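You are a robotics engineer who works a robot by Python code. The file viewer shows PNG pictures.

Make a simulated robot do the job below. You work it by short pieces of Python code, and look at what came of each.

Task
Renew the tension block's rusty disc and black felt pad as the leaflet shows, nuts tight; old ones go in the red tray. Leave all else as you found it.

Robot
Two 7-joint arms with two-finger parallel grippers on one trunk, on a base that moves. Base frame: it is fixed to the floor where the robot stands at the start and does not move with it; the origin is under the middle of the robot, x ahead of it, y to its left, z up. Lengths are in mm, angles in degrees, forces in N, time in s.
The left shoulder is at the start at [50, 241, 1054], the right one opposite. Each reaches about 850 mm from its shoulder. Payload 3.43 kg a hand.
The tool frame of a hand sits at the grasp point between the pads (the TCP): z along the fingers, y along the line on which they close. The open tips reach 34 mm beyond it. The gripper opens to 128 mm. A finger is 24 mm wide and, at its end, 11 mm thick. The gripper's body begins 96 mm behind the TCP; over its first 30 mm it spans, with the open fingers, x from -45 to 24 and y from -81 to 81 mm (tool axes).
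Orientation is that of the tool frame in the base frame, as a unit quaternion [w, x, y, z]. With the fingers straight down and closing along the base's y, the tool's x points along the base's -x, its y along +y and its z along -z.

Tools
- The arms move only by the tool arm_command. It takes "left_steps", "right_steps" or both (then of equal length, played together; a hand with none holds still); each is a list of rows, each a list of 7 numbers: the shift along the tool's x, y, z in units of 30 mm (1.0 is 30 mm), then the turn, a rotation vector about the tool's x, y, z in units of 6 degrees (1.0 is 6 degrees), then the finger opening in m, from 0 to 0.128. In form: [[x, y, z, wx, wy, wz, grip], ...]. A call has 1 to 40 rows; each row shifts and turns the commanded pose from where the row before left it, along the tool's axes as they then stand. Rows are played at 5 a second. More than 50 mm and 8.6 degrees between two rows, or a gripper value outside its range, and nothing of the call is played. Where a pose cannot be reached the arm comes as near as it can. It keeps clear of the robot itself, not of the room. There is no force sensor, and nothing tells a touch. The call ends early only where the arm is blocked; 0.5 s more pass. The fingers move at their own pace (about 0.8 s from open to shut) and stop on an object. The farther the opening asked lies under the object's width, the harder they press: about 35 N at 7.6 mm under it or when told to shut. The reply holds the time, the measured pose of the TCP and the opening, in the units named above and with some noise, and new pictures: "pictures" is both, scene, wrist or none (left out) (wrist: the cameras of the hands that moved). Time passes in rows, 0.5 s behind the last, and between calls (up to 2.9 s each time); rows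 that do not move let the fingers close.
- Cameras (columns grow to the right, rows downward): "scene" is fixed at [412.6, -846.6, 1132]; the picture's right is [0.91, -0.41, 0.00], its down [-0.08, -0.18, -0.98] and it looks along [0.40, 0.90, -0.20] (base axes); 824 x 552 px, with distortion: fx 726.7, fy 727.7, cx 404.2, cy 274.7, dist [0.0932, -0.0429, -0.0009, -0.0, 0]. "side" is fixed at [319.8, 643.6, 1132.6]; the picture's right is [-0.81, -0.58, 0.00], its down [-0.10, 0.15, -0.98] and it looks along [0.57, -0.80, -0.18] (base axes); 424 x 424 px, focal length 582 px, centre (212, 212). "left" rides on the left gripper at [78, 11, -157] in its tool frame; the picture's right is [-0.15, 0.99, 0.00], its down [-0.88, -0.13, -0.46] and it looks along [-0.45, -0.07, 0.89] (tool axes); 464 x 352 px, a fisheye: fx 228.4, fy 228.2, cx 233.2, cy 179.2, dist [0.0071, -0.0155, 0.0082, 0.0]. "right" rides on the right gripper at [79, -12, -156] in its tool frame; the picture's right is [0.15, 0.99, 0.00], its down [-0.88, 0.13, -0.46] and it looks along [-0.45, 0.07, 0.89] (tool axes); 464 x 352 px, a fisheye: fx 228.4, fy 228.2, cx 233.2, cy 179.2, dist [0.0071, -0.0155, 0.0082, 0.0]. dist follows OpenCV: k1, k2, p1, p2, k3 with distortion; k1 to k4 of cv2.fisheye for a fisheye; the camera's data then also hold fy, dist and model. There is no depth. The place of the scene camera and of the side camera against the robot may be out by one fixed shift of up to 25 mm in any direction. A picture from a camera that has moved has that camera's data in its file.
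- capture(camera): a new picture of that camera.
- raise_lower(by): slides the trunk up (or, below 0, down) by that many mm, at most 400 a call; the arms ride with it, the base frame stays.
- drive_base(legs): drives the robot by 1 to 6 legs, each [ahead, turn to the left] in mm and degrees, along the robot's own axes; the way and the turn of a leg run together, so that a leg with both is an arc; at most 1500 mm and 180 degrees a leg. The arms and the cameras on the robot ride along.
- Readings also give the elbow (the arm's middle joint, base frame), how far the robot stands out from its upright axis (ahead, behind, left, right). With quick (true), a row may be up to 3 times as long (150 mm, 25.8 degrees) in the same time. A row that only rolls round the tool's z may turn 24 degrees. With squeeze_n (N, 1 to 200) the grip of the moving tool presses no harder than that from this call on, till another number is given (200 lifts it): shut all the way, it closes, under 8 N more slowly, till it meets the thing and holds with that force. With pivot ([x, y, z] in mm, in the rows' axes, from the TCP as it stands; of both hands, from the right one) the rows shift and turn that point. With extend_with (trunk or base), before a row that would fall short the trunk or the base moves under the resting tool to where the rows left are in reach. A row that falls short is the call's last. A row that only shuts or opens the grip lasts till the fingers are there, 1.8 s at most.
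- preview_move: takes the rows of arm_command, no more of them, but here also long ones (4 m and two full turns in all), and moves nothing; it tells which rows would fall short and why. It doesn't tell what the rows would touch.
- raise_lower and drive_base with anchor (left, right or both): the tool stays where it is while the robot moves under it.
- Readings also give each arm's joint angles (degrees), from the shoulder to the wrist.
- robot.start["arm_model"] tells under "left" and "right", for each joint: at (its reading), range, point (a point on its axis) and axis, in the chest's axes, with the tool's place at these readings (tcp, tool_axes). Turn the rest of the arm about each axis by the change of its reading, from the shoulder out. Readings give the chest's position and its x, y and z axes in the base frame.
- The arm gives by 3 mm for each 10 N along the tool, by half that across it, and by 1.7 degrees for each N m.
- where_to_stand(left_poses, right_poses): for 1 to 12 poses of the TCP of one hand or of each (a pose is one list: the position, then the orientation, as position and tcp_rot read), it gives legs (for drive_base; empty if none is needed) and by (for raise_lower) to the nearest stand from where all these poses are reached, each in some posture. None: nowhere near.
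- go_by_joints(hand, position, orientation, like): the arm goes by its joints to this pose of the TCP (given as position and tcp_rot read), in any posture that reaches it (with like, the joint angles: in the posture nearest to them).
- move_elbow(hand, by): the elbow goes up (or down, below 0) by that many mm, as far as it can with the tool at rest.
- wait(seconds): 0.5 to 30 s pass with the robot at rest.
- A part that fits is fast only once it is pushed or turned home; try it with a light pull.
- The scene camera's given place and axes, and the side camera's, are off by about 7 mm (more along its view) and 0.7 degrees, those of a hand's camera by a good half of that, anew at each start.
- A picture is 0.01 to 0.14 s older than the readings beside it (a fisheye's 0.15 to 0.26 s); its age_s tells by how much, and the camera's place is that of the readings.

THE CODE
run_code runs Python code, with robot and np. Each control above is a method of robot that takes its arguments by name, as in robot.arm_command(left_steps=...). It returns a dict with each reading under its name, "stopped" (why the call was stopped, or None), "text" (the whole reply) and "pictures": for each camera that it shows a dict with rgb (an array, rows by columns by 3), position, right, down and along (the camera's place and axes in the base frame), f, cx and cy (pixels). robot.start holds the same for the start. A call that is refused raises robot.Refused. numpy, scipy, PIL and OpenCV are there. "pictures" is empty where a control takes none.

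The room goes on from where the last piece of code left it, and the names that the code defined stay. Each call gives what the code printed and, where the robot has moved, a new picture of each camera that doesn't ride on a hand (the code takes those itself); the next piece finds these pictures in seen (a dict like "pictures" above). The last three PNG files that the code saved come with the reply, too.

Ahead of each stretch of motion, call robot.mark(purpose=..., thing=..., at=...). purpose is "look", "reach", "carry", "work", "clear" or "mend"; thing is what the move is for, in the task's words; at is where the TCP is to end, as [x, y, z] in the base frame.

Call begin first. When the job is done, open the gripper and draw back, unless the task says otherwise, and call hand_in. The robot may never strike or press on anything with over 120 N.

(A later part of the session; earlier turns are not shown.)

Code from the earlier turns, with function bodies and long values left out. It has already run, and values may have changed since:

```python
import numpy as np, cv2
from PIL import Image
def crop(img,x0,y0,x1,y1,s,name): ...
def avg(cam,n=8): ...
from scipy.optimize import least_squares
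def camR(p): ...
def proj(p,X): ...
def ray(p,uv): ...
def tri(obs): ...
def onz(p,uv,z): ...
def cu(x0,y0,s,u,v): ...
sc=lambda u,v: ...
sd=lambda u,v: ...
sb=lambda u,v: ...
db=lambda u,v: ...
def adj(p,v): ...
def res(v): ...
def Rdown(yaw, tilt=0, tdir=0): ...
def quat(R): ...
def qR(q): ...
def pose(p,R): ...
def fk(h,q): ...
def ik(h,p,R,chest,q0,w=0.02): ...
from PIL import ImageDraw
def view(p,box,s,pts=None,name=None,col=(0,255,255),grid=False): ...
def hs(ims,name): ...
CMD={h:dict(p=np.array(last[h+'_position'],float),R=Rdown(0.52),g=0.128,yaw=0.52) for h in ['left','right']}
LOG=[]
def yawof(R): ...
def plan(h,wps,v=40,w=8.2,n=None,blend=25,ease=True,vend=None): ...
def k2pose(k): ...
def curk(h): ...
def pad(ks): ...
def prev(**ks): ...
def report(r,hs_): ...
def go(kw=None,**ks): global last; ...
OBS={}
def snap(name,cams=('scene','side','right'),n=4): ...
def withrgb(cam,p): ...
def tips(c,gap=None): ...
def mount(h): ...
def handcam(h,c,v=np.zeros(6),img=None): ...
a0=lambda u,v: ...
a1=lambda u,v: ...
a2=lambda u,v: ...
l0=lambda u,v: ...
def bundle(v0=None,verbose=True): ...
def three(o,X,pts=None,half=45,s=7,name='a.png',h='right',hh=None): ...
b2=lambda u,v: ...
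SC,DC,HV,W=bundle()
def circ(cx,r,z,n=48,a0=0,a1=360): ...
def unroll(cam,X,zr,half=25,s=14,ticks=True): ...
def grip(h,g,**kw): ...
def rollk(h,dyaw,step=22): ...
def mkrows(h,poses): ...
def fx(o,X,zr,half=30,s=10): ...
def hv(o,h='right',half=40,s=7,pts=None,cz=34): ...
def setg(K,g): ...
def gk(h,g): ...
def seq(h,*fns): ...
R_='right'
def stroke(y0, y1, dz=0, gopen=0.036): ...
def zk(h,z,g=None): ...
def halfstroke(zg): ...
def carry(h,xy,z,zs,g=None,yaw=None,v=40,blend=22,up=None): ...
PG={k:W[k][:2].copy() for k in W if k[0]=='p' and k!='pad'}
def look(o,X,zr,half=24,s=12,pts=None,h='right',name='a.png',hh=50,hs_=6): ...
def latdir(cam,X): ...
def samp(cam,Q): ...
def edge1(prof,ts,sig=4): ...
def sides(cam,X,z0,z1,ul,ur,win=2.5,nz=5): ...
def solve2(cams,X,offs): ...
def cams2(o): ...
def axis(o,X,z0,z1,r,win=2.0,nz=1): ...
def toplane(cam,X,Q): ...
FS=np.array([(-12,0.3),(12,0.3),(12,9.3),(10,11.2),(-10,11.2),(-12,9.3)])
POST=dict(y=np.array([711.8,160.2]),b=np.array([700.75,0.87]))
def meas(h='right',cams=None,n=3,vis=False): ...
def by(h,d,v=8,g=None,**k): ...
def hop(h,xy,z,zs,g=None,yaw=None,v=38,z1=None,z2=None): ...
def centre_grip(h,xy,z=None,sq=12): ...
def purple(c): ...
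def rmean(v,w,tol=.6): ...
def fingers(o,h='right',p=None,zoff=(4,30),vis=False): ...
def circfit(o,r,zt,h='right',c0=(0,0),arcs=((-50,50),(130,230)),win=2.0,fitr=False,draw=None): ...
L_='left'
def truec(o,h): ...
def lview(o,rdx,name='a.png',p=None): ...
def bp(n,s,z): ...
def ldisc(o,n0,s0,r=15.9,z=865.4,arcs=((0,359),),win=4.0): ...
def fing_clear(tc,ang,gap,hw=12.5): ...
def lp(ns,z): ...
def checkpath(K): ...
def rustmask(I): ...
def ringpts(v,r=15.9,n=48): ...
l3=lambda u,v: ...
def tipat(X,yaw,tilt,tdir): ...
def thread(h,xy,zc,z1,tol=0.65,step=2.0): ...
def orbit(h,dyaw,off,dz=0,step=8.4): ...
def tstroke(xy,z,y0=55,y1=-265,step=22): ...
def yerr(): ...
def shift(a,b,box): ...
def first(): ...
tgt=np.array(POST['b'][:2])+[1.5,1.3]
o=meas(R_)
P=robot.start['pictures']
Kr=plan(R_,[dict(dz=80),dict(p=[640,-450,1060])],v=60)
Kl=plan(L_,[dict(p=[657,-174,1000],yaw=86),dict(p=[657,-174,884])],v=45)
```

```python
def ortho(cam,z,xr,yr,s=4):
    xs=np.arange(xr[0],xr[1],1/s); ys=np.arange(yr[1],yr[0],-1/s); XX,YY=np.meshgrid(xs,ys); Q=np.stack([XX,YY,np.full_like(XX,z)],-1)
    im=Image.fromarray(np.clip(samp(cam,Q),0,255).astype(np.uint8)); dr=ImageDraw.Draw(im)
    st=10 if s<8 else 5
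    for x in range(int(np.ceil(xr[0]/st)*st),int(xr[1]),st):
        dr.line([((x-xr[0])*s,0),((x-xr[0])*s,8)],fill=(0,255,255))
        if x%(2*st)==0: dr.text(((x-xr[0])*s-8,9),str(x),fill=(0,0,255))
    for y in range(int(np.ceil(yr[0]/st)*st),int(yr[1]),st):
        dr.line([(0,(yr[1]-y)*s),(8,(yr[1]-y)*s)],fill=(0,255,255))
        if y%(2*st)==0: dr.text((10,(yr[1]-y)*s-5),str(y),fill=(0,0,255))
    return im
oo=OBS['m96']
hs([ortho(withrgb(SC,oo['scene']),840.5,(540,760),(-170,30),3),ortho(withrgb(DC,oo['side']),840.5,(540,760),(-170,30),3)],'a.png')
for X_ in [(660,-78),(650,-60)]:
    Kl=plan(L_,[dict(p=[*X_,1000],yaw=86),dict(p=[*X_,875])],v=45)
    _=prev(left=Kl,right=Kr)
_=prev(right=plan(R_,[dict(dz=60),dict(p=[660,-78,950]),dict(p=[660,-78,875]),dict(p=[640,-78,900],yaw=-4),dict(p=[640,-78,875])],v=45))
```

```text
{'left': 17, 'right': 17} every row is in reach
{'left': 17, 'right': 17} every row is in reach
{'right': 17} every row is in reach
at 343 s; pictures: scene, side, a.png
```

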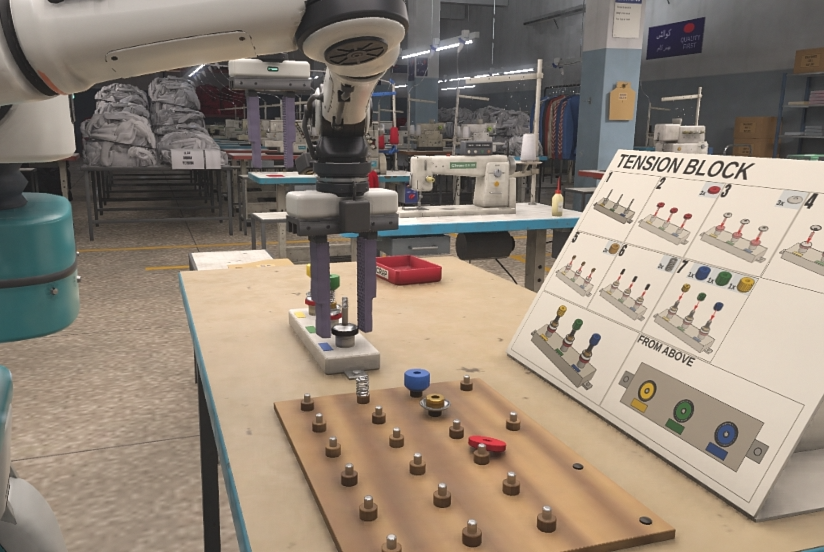

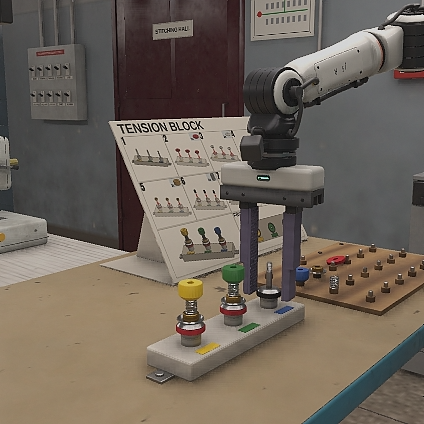

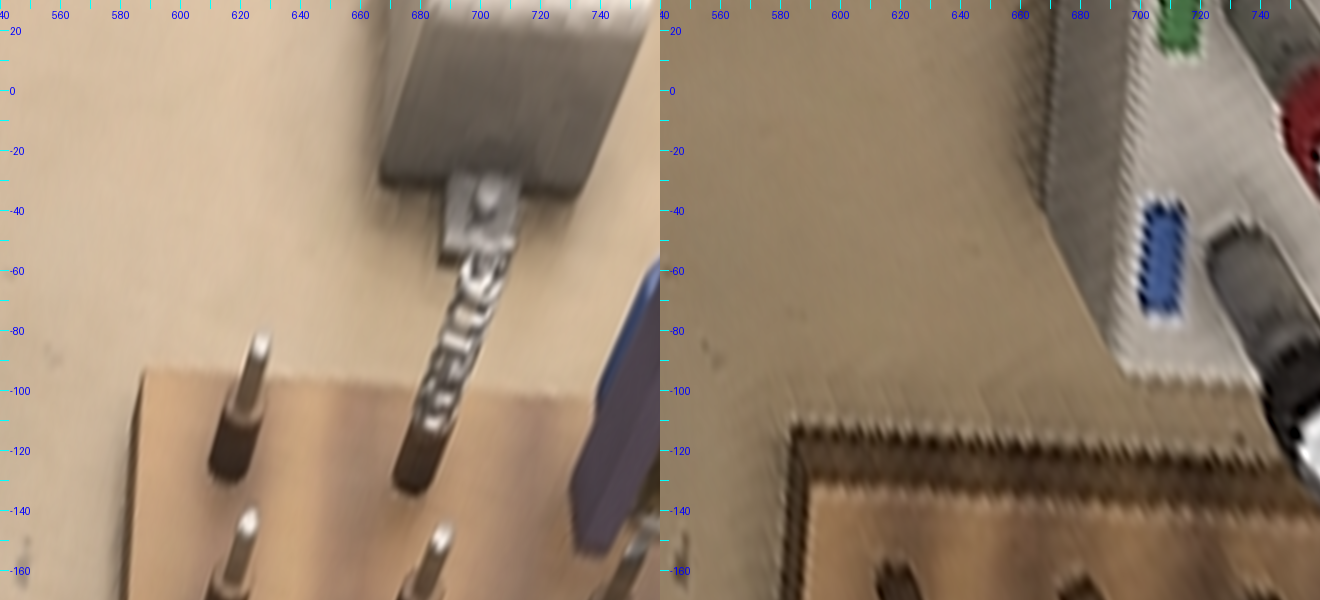

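```python
robot.mark(purpose='reach',thing='black felt pad',at=[702.8,1.4,914])
centre_grip(R_,POST['b'][:2],None,7)
o=meas(R_)
SEP=np.array([644.,-62.])
robot.mark(purpose='carry',thing='black felt pad with the lower disc',at=[*SEP,877])
t=o['true']; dd=np.r_[(np.array(POST['b'][:2])-t[:2])*0.7,14.0]
go(right=by(R_,dd,v=3.5))
o=meas(R_)
hs(fx(o,POST['b'],(860,940),35,8)+[hv(o,half=60,s=5)],'a.png')
```

```text
R cmd [702.9   1.4 914. ] yaw -85.0 | meas-cmd [-3.1 -1.3 -0.5] rot [ 0.01 -0.32 -0.38] gap 33.4 q [102, 22, -109, 100, -82, 74, -18] chest z 1177.0
  m101 true [700.88   1.71 914.99] -read [1.1 1.6 1.5] -cmd [-2.   0.3  1. ]
R cmd [7.028e+02 8.000e-01 9.280e+02] yaw -85.0 | meas-cmd [-3.  -0.8 -0.2] rot [ 0.18 -0.32 -0.38] gap 33.4 q [103, 22, -108, 101, -80, 75, -19] chest z 1177.0
  m102 true [700.41   1.31 928.69] -read [0.6 1.3 0.9] -cmd [-2.4  0.5  0.7]
at 346 s; pictures: scene, side, a.png
```

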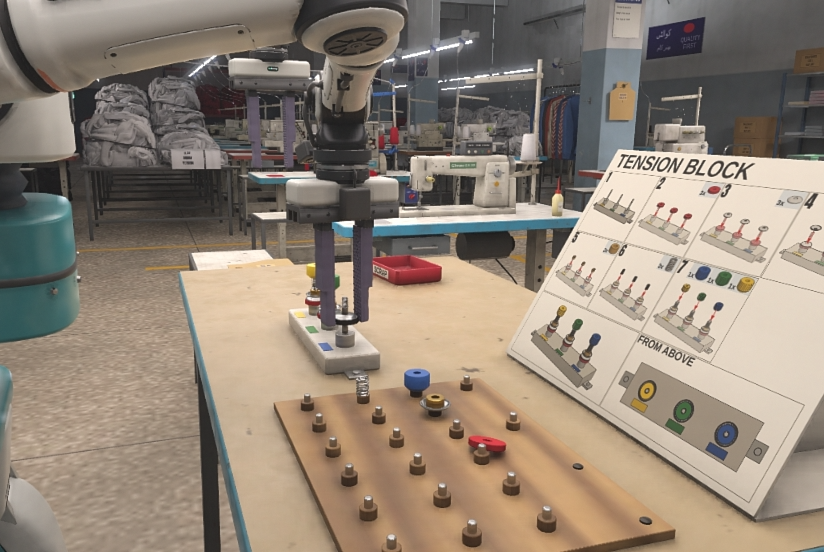

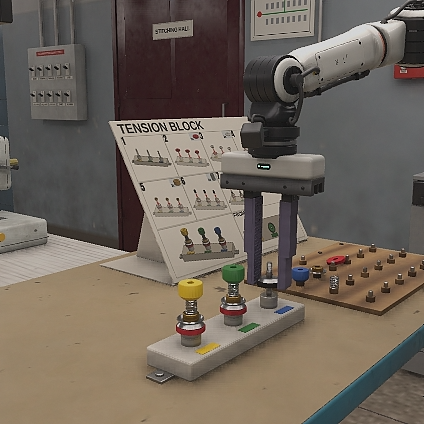

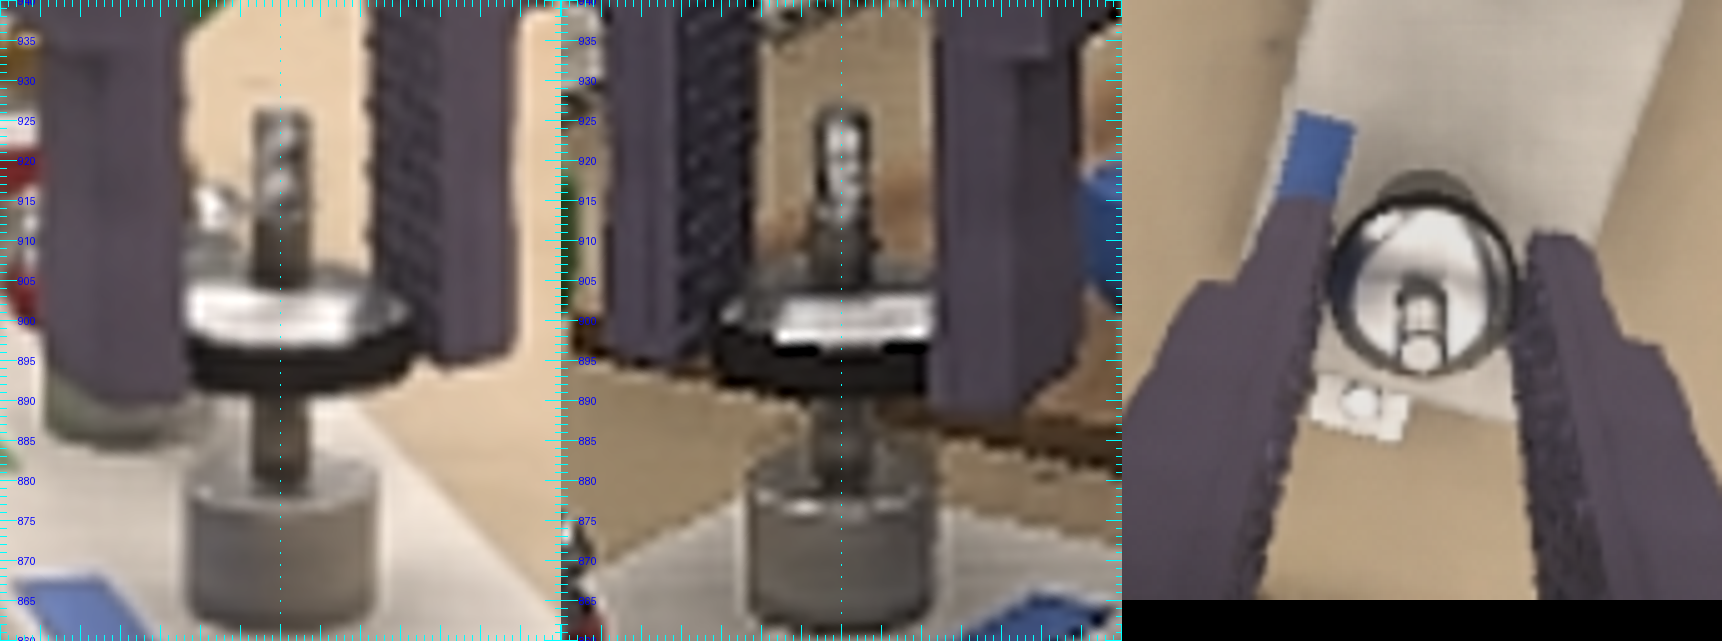

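```python
tgt=SEP+[2.2,0.3]
go(right=seq(R_,lambda:by(R_,[0,-0.3,38],v=4.5),lambda:hop(R_,tgt,881,974,v=20,yaw=-90,z1=974,z2=960)))
o=meas(R_,vis=True)
print(circfit(o,17,29.3,R_,fitr=True))
hs(fx(o,SEP,(825,885),35,8)+[hv(o,half=60,s=5)],'a.png')
```

```text
R cmd [646.2 -61.7 881. ] yaw -90.0 | meas-cmd [-2.2 -0.9 -0.3] rot [ 0.    0.   -0.24] gap 33.4 q [101, 34, -114, 118, -90, 70, -8] chest z 1172.1
  width err [0.7  0.46] dz [ 0.09 -0.04] [36. 31.]
  m103 true [644.95 -61.26 881.98] -read [1.  1.3 1.3] -cmd [-1.2  0.4  1. ]
(array([-1.39, -0.01]), 16.45, 0.19)
at 351 s; pictures: scene, side, a.png
```

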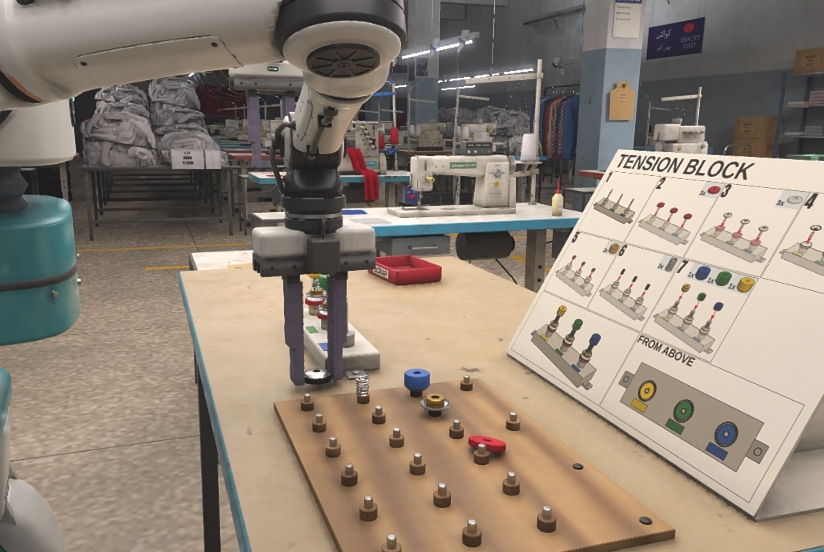

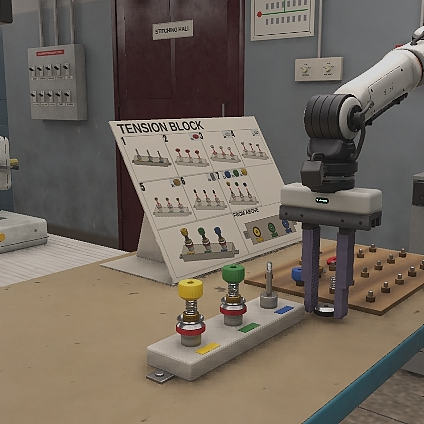

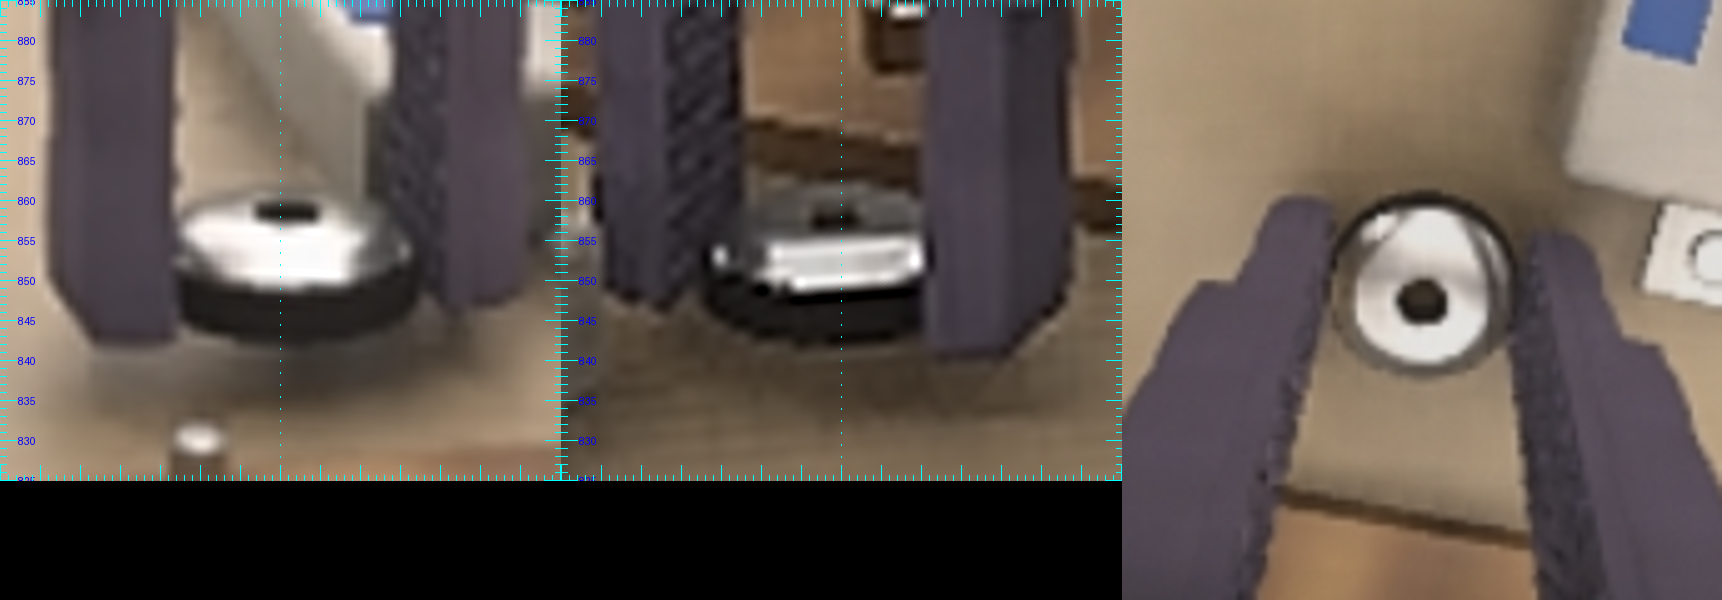

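```python
go(right=by(R_,[0,0,-6.0],v=3))
oa=meas(R_)
go(dict(squeeze_n=200),right=gk(R_,0.040))
o=meas(R_,vis=True)
hs(fx(oa,SEP,(825,870),35,10),'b.png')
hs(fx(o,SEP,(825,870),35,10),'c.png')
hs([hv(oa,half=40,s=8),hv(o,half=40,s=8)],'a.png')
```

```text
R cmd [646.2 -61.7 875. ] yaw -90.0 | meas-cmd [-2.1 -0.4 -1.3] rot [ 0.    0.   -0.24] gap 33.4 q [101, 34, -114, 118, -90, 70, -8] chest z 1172.1
  m104 true [644.36 -62.04 875.65] -read [0.3 0.1 2. ] -cmd [-1.8 -0.3  0.7]
R cmd [646.2 -61.7 875. ] yaw -90.0 | meas-cmd [-3.1 -1.5  0.1] rot [ 0.    0.   -0.24] gap 40.4 q [101, 34, -114, 118, -90, 70, -8] chest z 1172.1
  width err [0.57 0.85] dz [-0.08  0.04] [33. 39.]
  m105 true [644.52 -61.99 876.17] -read [1.4 1.2 1.1] -cmd [-1.7 -0.3  1.2]
at 352 s; pictures: scene, side, b.png, c.png, a.png
```

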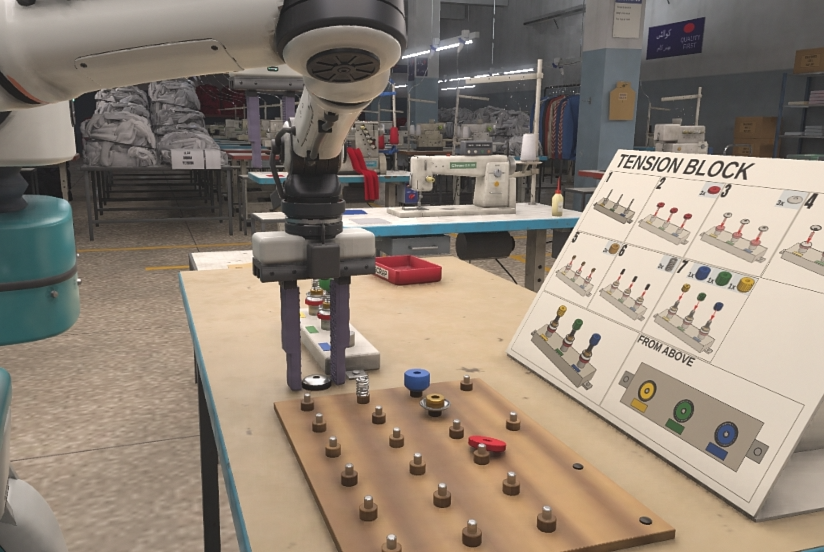

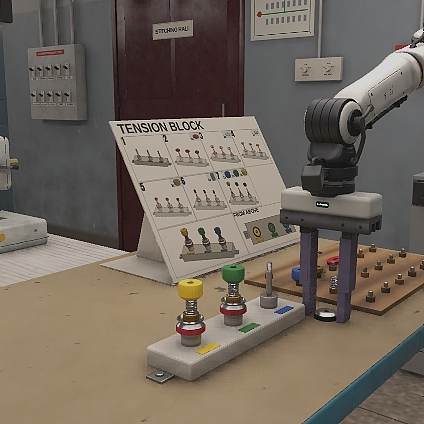

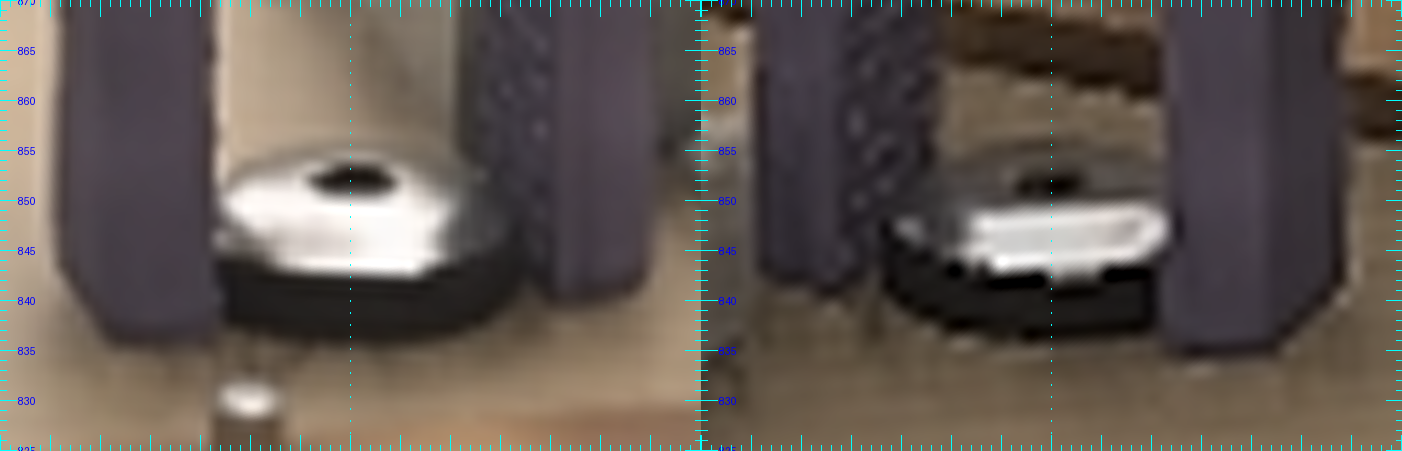

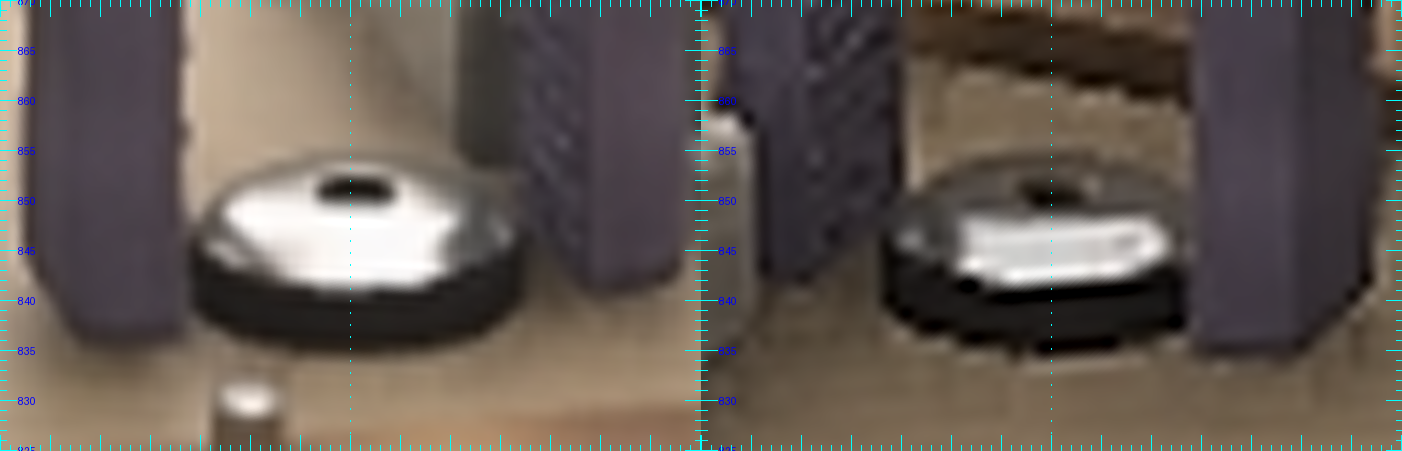

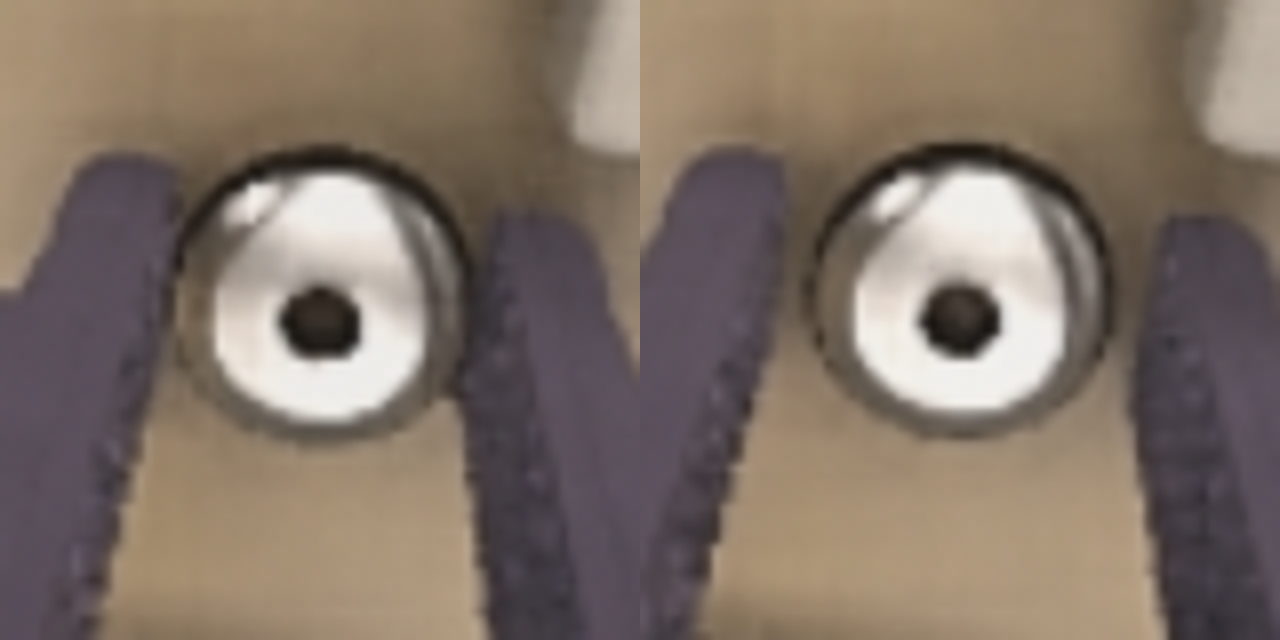

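```python
robot.mark(purpose='work',thing='lower disc',at=[625,-61.7,880.6])
go(right=seq(R_,lambda:by(R_,[0,0,5.6],v=6),lambda:by(R_,[-13,0,0],v=2.5)))
o=meas(R_,vis=True)
hs(fx(o,SEP+[-5,0],(825,870),35,10),'b.png')
hs([hv(o,half=40,s=8)],'a.png')
```

```text
R cmd [633.2 -61.7 880.6] yaw -90.0 | meas-cmd [-2.1 -1.3 -1. ] rot [ 0.    0.   -0.24] gap 40.4 q [102, 35, -115, 120, -91, 70, -6] chest z 1177.5
  width err [0.83 0.58] dz [ 0.2  -0.16] [28. 34.]
  m106 true [631.58 -61.36 881.44] -read [0.5 1.6 1.8] -cmd [-1.6  0.3  0.8]
at 354 s; pictures: scene, side, b.png, a.png
```

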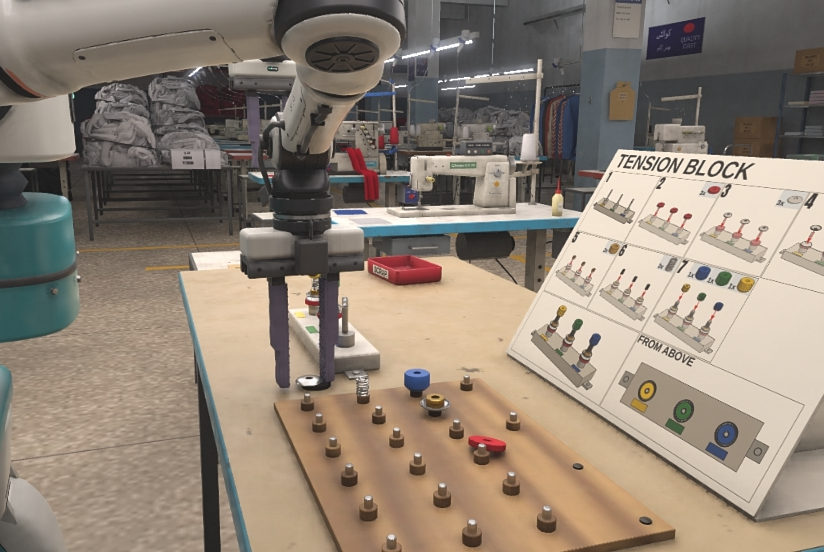

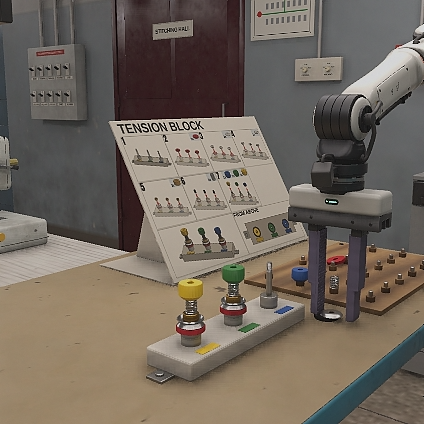

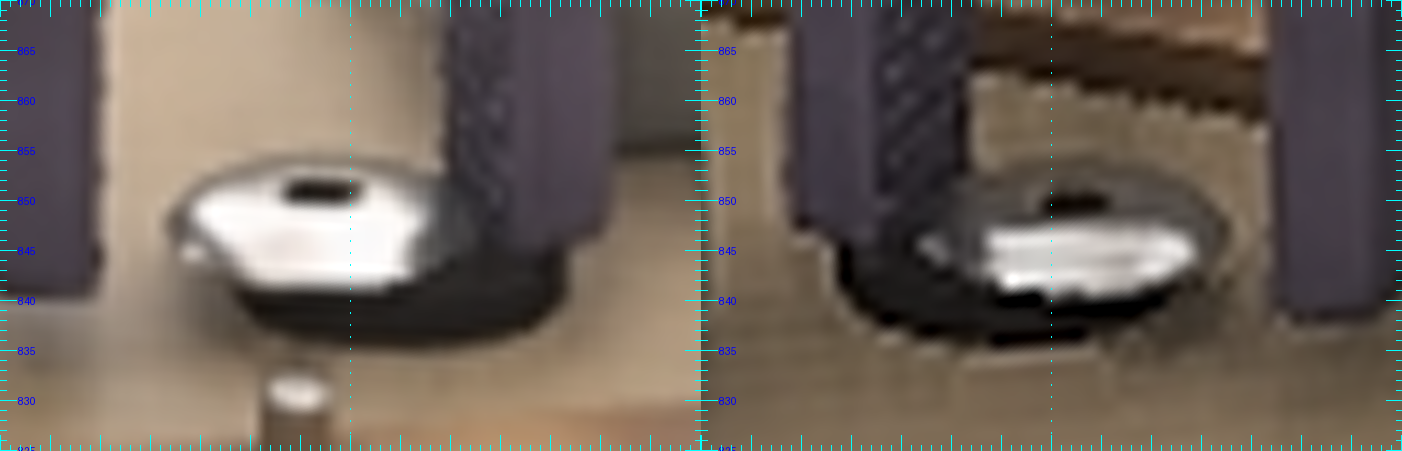

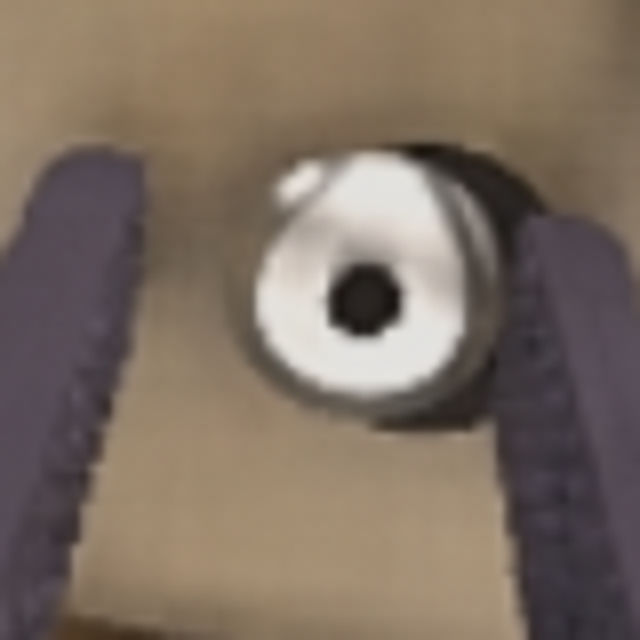

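```python
go(right=by(R_,[-7.3,0,0],v=2.5))
o=meas(R_,vis=True)
hs(fx(o,SEP+[-15,0],(825,870),35,10),'b.png')
hs([hv(o,half=40,s=8)],'a.png')
```

```text
R cmd [625.9 -61.7 880.6] yaw -90.0 | meas-cmd [-2.9 -0.2 -0.8] rot [ 0.    0.   -0.24] gap 40.4 q [102, 35, -115, 122, -92, 70, -4] chest z 1177.5
  width err [0.68 0.99] dz [ 0.22 -0.27] [25. 19.]
  m107 true [624.23 -61.51 881.35] -read [1.2 0.4 1.6] -cmd [-1.7  0.2  0.8]
at 356 s; pictures: scene, side, b.png, a.png
```

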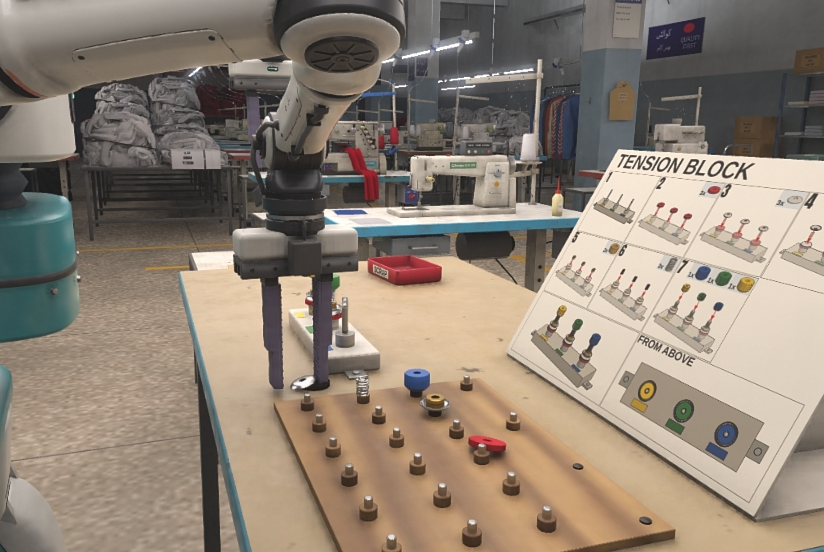

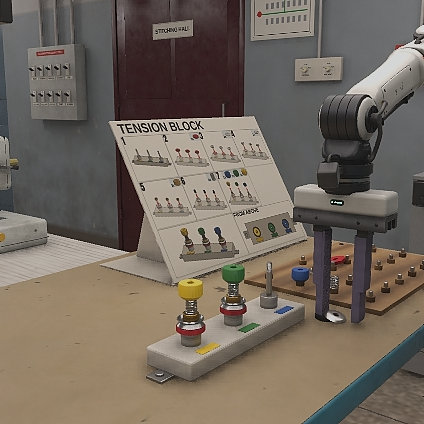

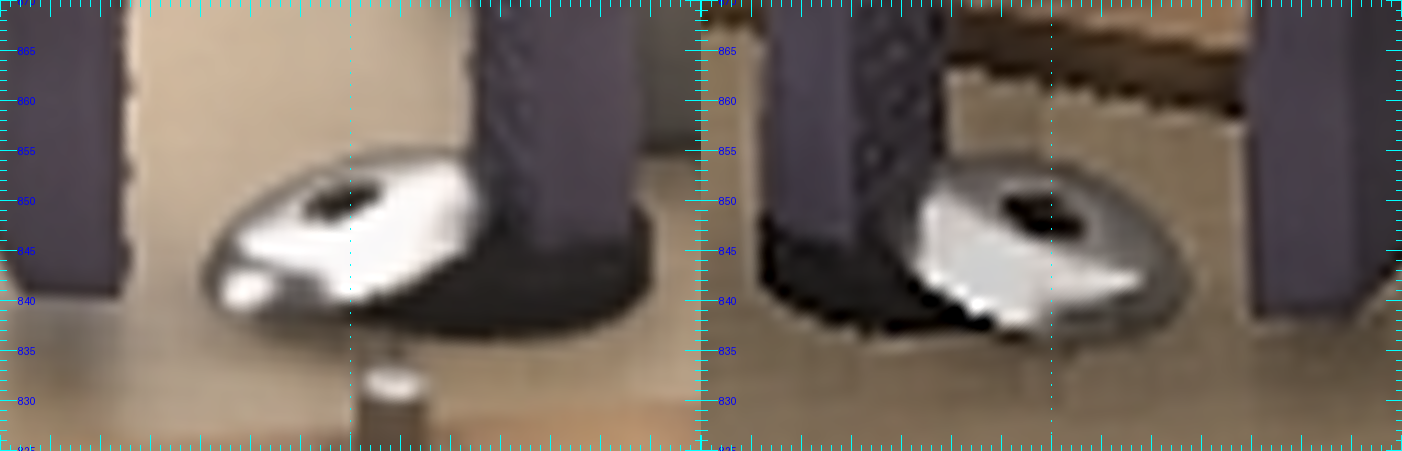

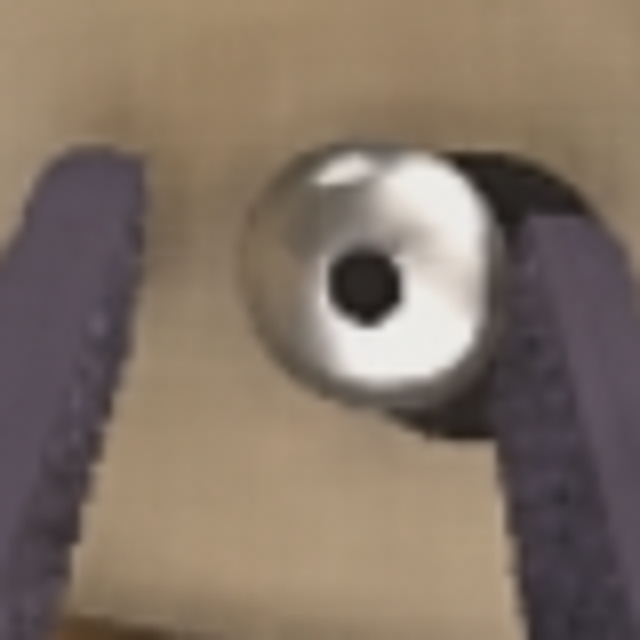

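```python
def ring3(cn,nrm,r,off=0,n=72):
    nrm=np.array(nrm,float); nrm/=np.linalg.norm(nrm); a=np.cross(nrm,[0,1,0]); a/=np.linalg.norm(a); b=np.cross(nrm,a); an=np.linspace(0,2*np.pi,n,endpoint=False)
    return np.array(cn)+off*nrm+r*(np.cos(an)[:,None]*a+np.sin(an)[:,None]*b)
def truecam(o,h='right'):
    cc=dict(o['cmd'][h]); cc['p']=o['true']; cc['R']=qR(o['read'][h+'_tcp_rot']); return handcam(h,cc,HV[h],o[h])
def three(o,X,pts,halfs=(26,18,36),ss=(12,17,9),h='right'):
    ims=[]
    for cam,hf,s in zip([withrgb(SC,o['scene']),withrgb(DC,o['side']),truecam(o,h)],halfs,ss):
        u,v=proj(cam,np.array(X,float))[0]; ims.append(view(cam,(u-hf,v-hf,u+hf,v+hf),s,pts))
    return ims
def nv(tilt,az): return np.array([np.sin(np.radians(tilt))*np.cos(np.radians(az)),np.sin(np.radians(tilt))*np.sin(np.radians(az)),np.cos(np.radians(tilt))])
pc=np.array([643.2,-62.5,840.4]); dc=np.array([629.6,-61.8,844.6]); dn=nv(17,180)
pts=np.vstack([ring3(pc,[0,0,1],16.8,0,40),ring3(pc,[0,0,1],16.8,5.5,40),ring3(dc,dn,15,0,60),ring3(dc,dn,4,5,16)])
hs(three(o,[635,-62,845],pts),'a.png')
rc=np.array([734.1,-298.6,858.6])
hs(three(OBS['m96'],rc,None),'b.png')
```

```text
at 356 s; pictures: a.png, b.png
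```

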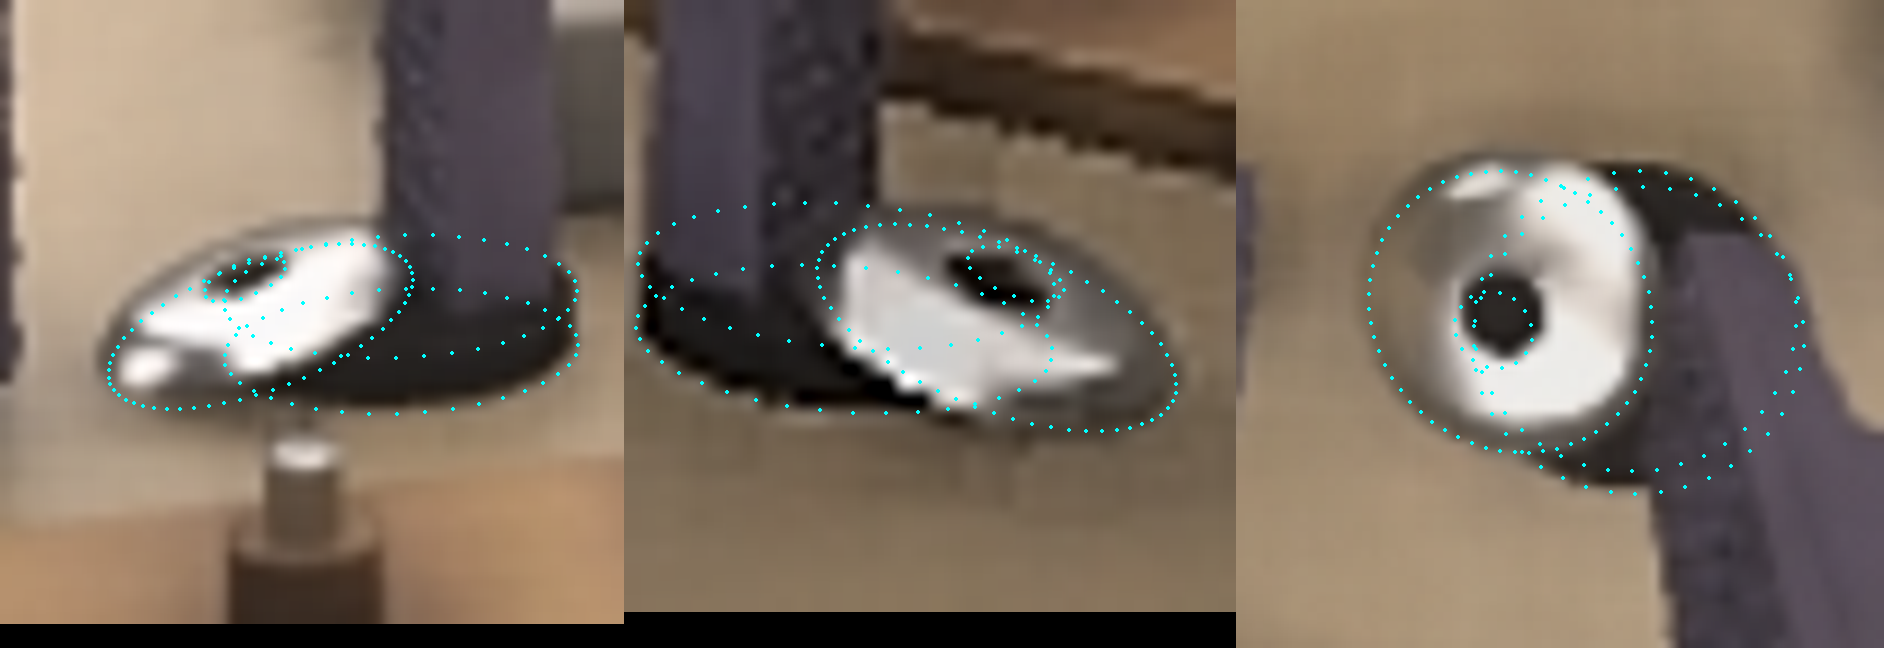

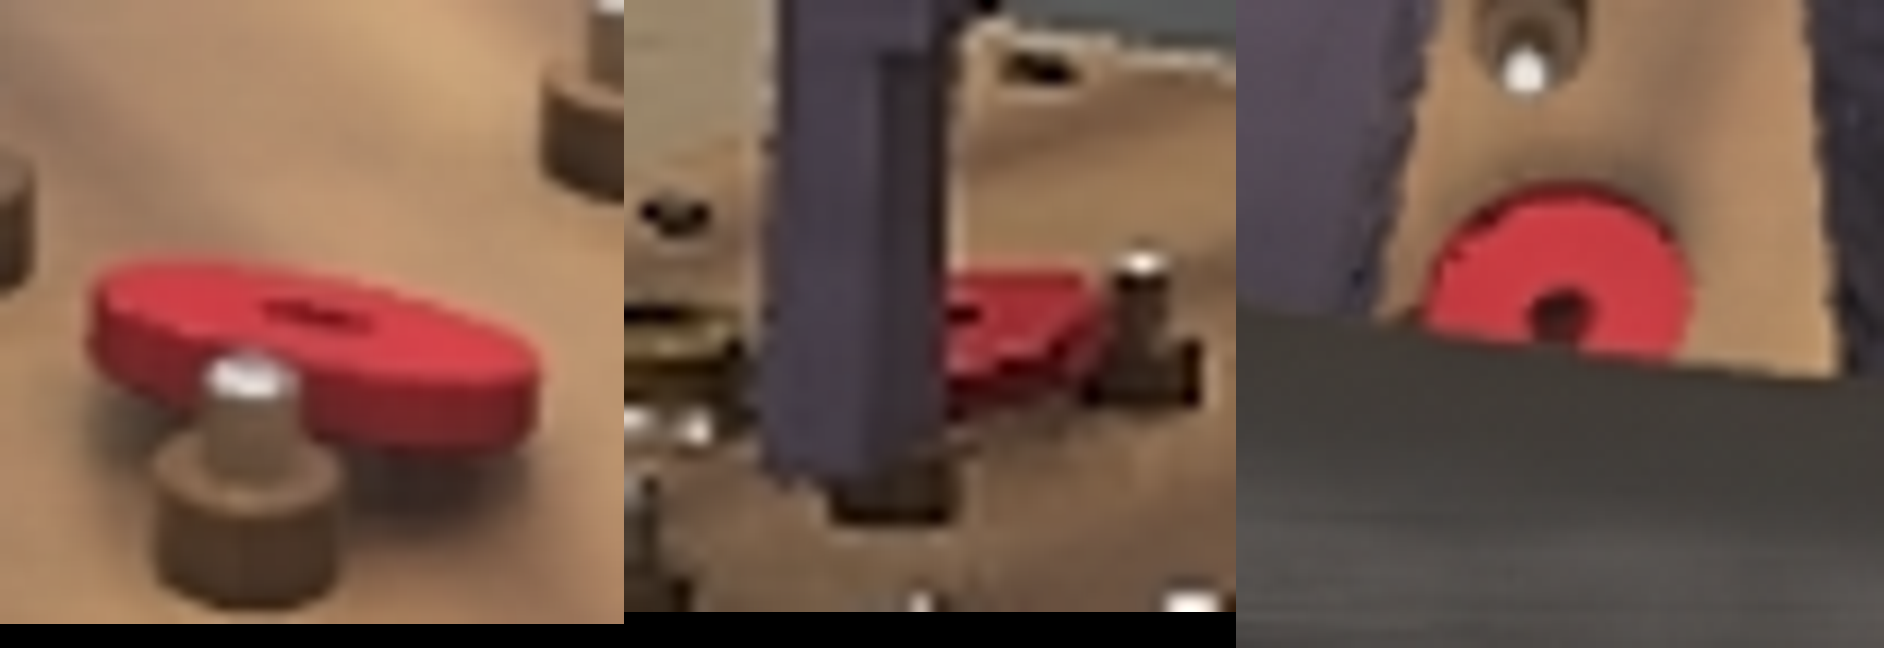

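```python
from scipy.spatial import ConvexHull
def redness(im):
    im=im.astype(float); return (im[...,0]-1.0*im[...,1])/(im.sum(-1)+30)
def redpts(cam,X,half):
    u,v=np.round(proj(cam,np.array(X,float))[0]).astype(int); im=cam['rgb'][v-half:v+half,u-half:u+half]; rr=redness(im)
    import cv2
    S_=6; up=cv2.resize(rr.astype(np.float32),None,fx=S_,fy=S_,interpolation=cv2.INTER_CUBIC)
    lo=np.median(up[up<0.2]); hi=np.median(up[up>0.28]); m=(up>(lo+hi)/2).astype(np.uint8)
    cs,_=cv2.findContours(m,cv2.RETR_EXTERNAL,cv2.CHAIN_APPROX_NONE); cn=max(cs,key=len)[:,0,:].astype(float)
    return (cn[::3]+.5)/S_-.5+[u-half,v-half]
def silres(cam,pts,cn,nrm,r=16.8,h=5.5):
    Q=np.vstack([ring3(cn,nrm,r,-h/2,60),ring3(cn,nrm,r,h/2,60)]); uv=proj(cam,Q); eq=ConvexHull(uv).equations
    return (pts@eq[:,:2].T+eq[:,2]).max(1)
rc=np.array([734.1,-298.6,856.0])
cams=[(withrgb(SC,OBS['m107']['scene']),26),(withrgb(DC,OBS['m107']['side']),16),(withrgb(DC,OBS['m103']['side']),16),(truecam(OBS['m96']),26),(truecam(OBS['m99']),26)]
obs=[]
for cm,hf in cams:
    try: obs.append((cm,redpts(cm,rc,hf)))
    except Exception as e: print(e)
def fres(v): return np.concatenate([silres(cm,pt,v[:3],[v[3],v[4],1]) for cm,pt in obs])
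s_=least_squares(fres,np.r_[rc,.15,.2],loss='cauchy',f_scale=.3); vv=s_.x; RN=np.array([vv[3],vv[4],1]); RN/=np.linalg.norm(RN); RC=vv[:3]
print(RC.round(2),'tilt',np.degrees(np.arccos(RN[2])).round(1),'az',np.degrees(np.arctan2(RN[1],RN[0])).round(1),PG['p23'],np.degrees(np.arctan2(*(RC[:2]-PG['p23'][:2])[::-1])))
pts=np.vstack([ring3(RC,RN,16.8,-2.75,40),ring3(RC,RN,16.8,2.75,40),ring3(RC,RN,4,2.75,12)]); print(pts[:,2].min())
ims=[]
for (cm,hf),s in zip(cams,(9,14,14,9,9)):
    u,v=proj(cm,RC)[0]; ims.append(view(cm,(u-hf,v-hf,u+hf,v+hf),s,pts))
hs(ims[:4],'a.png')
```

```text
[ 733.7  -298.77  855.5 ] tilt 15.8 az 33.2 [ 718.65674847 -315.87598704] 48.663270749448884
848.286925363246
at 356 s; pictures: a.png
```

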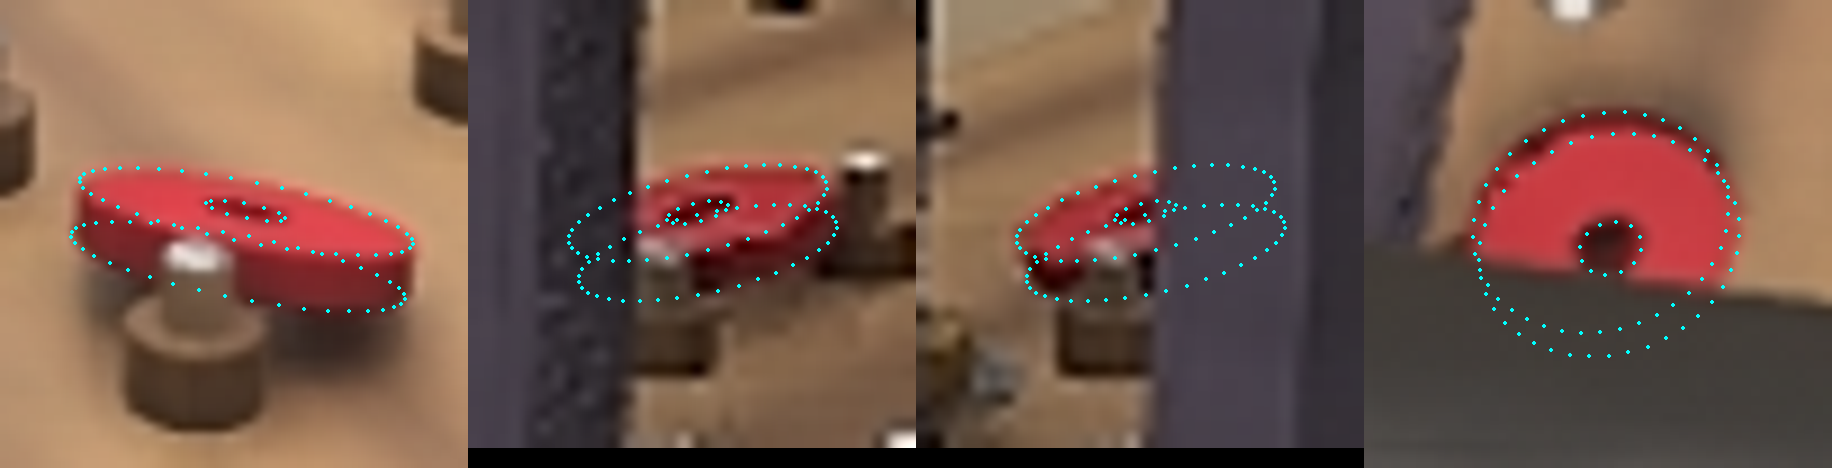

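```python
print(FS)
def fingerpts(p,R,g):
    poly=np.array(FS,float); ed=np.vstack([np.linspace(poly[k],poly[(k+1)%len(poly)],12) for k in range(len(poly))]); out=[]
    for s in (-1,1):
        for z in np.arange(35,0,-1.): out.append(p+np.c_[ed[:,0],s*(g/2+ed[:,1]),np.full(len(ed),z)]@R.T)
    return np.vstack(out)
def clear(p,R,g):
    F=fingerpts(p,R,g); res={'board':F[:,2].min()-848.5}
    for nme in ('p22','p23'):
        rr=np.linalg.norm(F[:,:2]-PG[nme][:2],axis=1)
        res[nme]=min(np.hypot(np.maximum(rr-7,0),np.maximum(F[:,2]-856.6,0)).min(),np.hypot(np.maximum(rr-3.5,0),np.maximum(F[:,2]-864.5,0)).min())
    return {k:round(float(v),1) for k,v in res.items()}
for yw in (-145,-140,-135,-130):
    for ox in (2,4):
        Rr=Rdown(yw,15.8,213.2); pp=RC-Rr@[ox,0,32.9]; print(yw,ox,pp.round(1),clear(pp,Rr,40),clear(pp,Rr,33))
print(onz(SC,(510,355),840.5),onz(SC,(755,517),840.5))
```

```text
[[-12.    0.3]
 [ 12.    0.3]
 [ 12.    9.3]
 [ 10.   11.2]
 [-10.   11.2]
 [-12.    9.3]]
-145 2 [ 739.6 -295.   887.7] {'board': 2.0, 'p22': 0.3, 'p23': 10.0} {'board': 2.0, 'p22': 3.4, 'p23': 7.0}
-145 4 [ 738.1 -296.1  888.2] {'board': 2.6, 'p22': 1.6, 'p23': 9.2} {'board': 2.6, 'p22': 4.3, 'p23': 6.1}
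-140 2 [ 739.7 -295.1  887.7] {'board': 1.3, 'p22': 1.5, 'p23': 11.8} {'board': 1.4, 'p22': 4.1, 'p23': 8.8}
-140 4 [ 738.3 -296.4  888.2] {'board': 1.9, 'p22': 2.9, 'p23': 11.1} {'board': 2.0, 'p22': 5.4, 'p23': 7.9}
-135 2 [ 739.8 -295.2  887.7] {'board': 0.7, 'p22': 2.9, 'p23': 13.6} {'board': 0.9, 'p22': 5.1, 'p23': 10.5}
-135 4 [ 738.5 -296.6  888.2] {'board': 1.2, 'p22': 4.6, 'p23': 12.9} {'board': 1.4, 'p22': 6.6, 'p23': 9.7}
-130 2 [ 740.  -295.4  887.7] {'board': 0.1, 'p22': 4.9, 'p23': 14.8} {'board': 0.3, 'p22': 6.3, 'p23': 11.7}
-130 4 [ 738.8 -296.8  888.2] {'board': 0.6, 'p22': 6.8, 'p23': 14.2} {'board': 0.9, 'p22': 8.0, 'p23': 10.9}
[911.99123036 -49.61850527 840.5       ] [ 878.3258482  -459.81699425  840.5       ]
at 356 s; pictures: none, as the robot has not moved
```

```python
go(right=by(R_,[-2.2,0,0],v=2.5))
RR=Rdown(-137,15.8,213.2); RP=RC-RR@[3.5,0,32.9]; OFFP=np.array([-2.8,-1.2,0.7])
hov=RP-OFFP-RR@[0,0,19]
robot.mark(purpose='reach',thing='new red felt pad',at=list(RP.round(1)))
c0=CMD[R_]['p']
Kp=seq(R_,lambda:by(R_,[2.5,0,1.5],v=4),lambda:plan(R_,[dict(p=c0+[3,0,62],blend=25),dict(p=hov-RR@[0,0,45],yaw=-137,tilt=15.8,tdir=213.2,blend=25),dict(p=hov)],v=36))
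_=prev(right=Kp)
go(right=Kp)
o=meas(R_,vis=True)
pts=np.vstack([ring3(RC,RN,16.8,-2.75,40),ring3(RC,RN,16.8,2.75,40),ring3(RC,RN,4,2.75,12)])
hs(three(o,RC+[0,0,8],pts,(45,30,50),(7,10,6)),'a.png')
hs(fx(o,SEP+[-12,0],(825,870),35,10),'b.png')
```

```text
R cmd [623.7 -61.7 880.6] yaw -90.0 | meas-cmd [-1.7 -0.5  1.3] rot [ 0.    0.   -0.24] gap 40.4 q [102, 35, -115, 122, -92, 70, -4] chest z 1177.5
{'right': 13} every row is in reach
R cmd [ 745.9 -292.1  905.7] yaw -137.0 | meas-cmd [-2.1 -0.4  0.4] rot [ 0.29  0.03 -0.42] gap 40.4 q [104, 47, -120, 82, -78, 88, -11] chest z 1174.8
  width err [ 1.08 -2.55] dz [-0.41  0.03] [45. 74.]
  m108 true [ 746.68 -289.87  905.55] -read [ 2.9  2.6 -0.6] -cmd [ 0.8  2.3 -0.1]
at 359 s; pictures: scene, side, a.png, b.png
```

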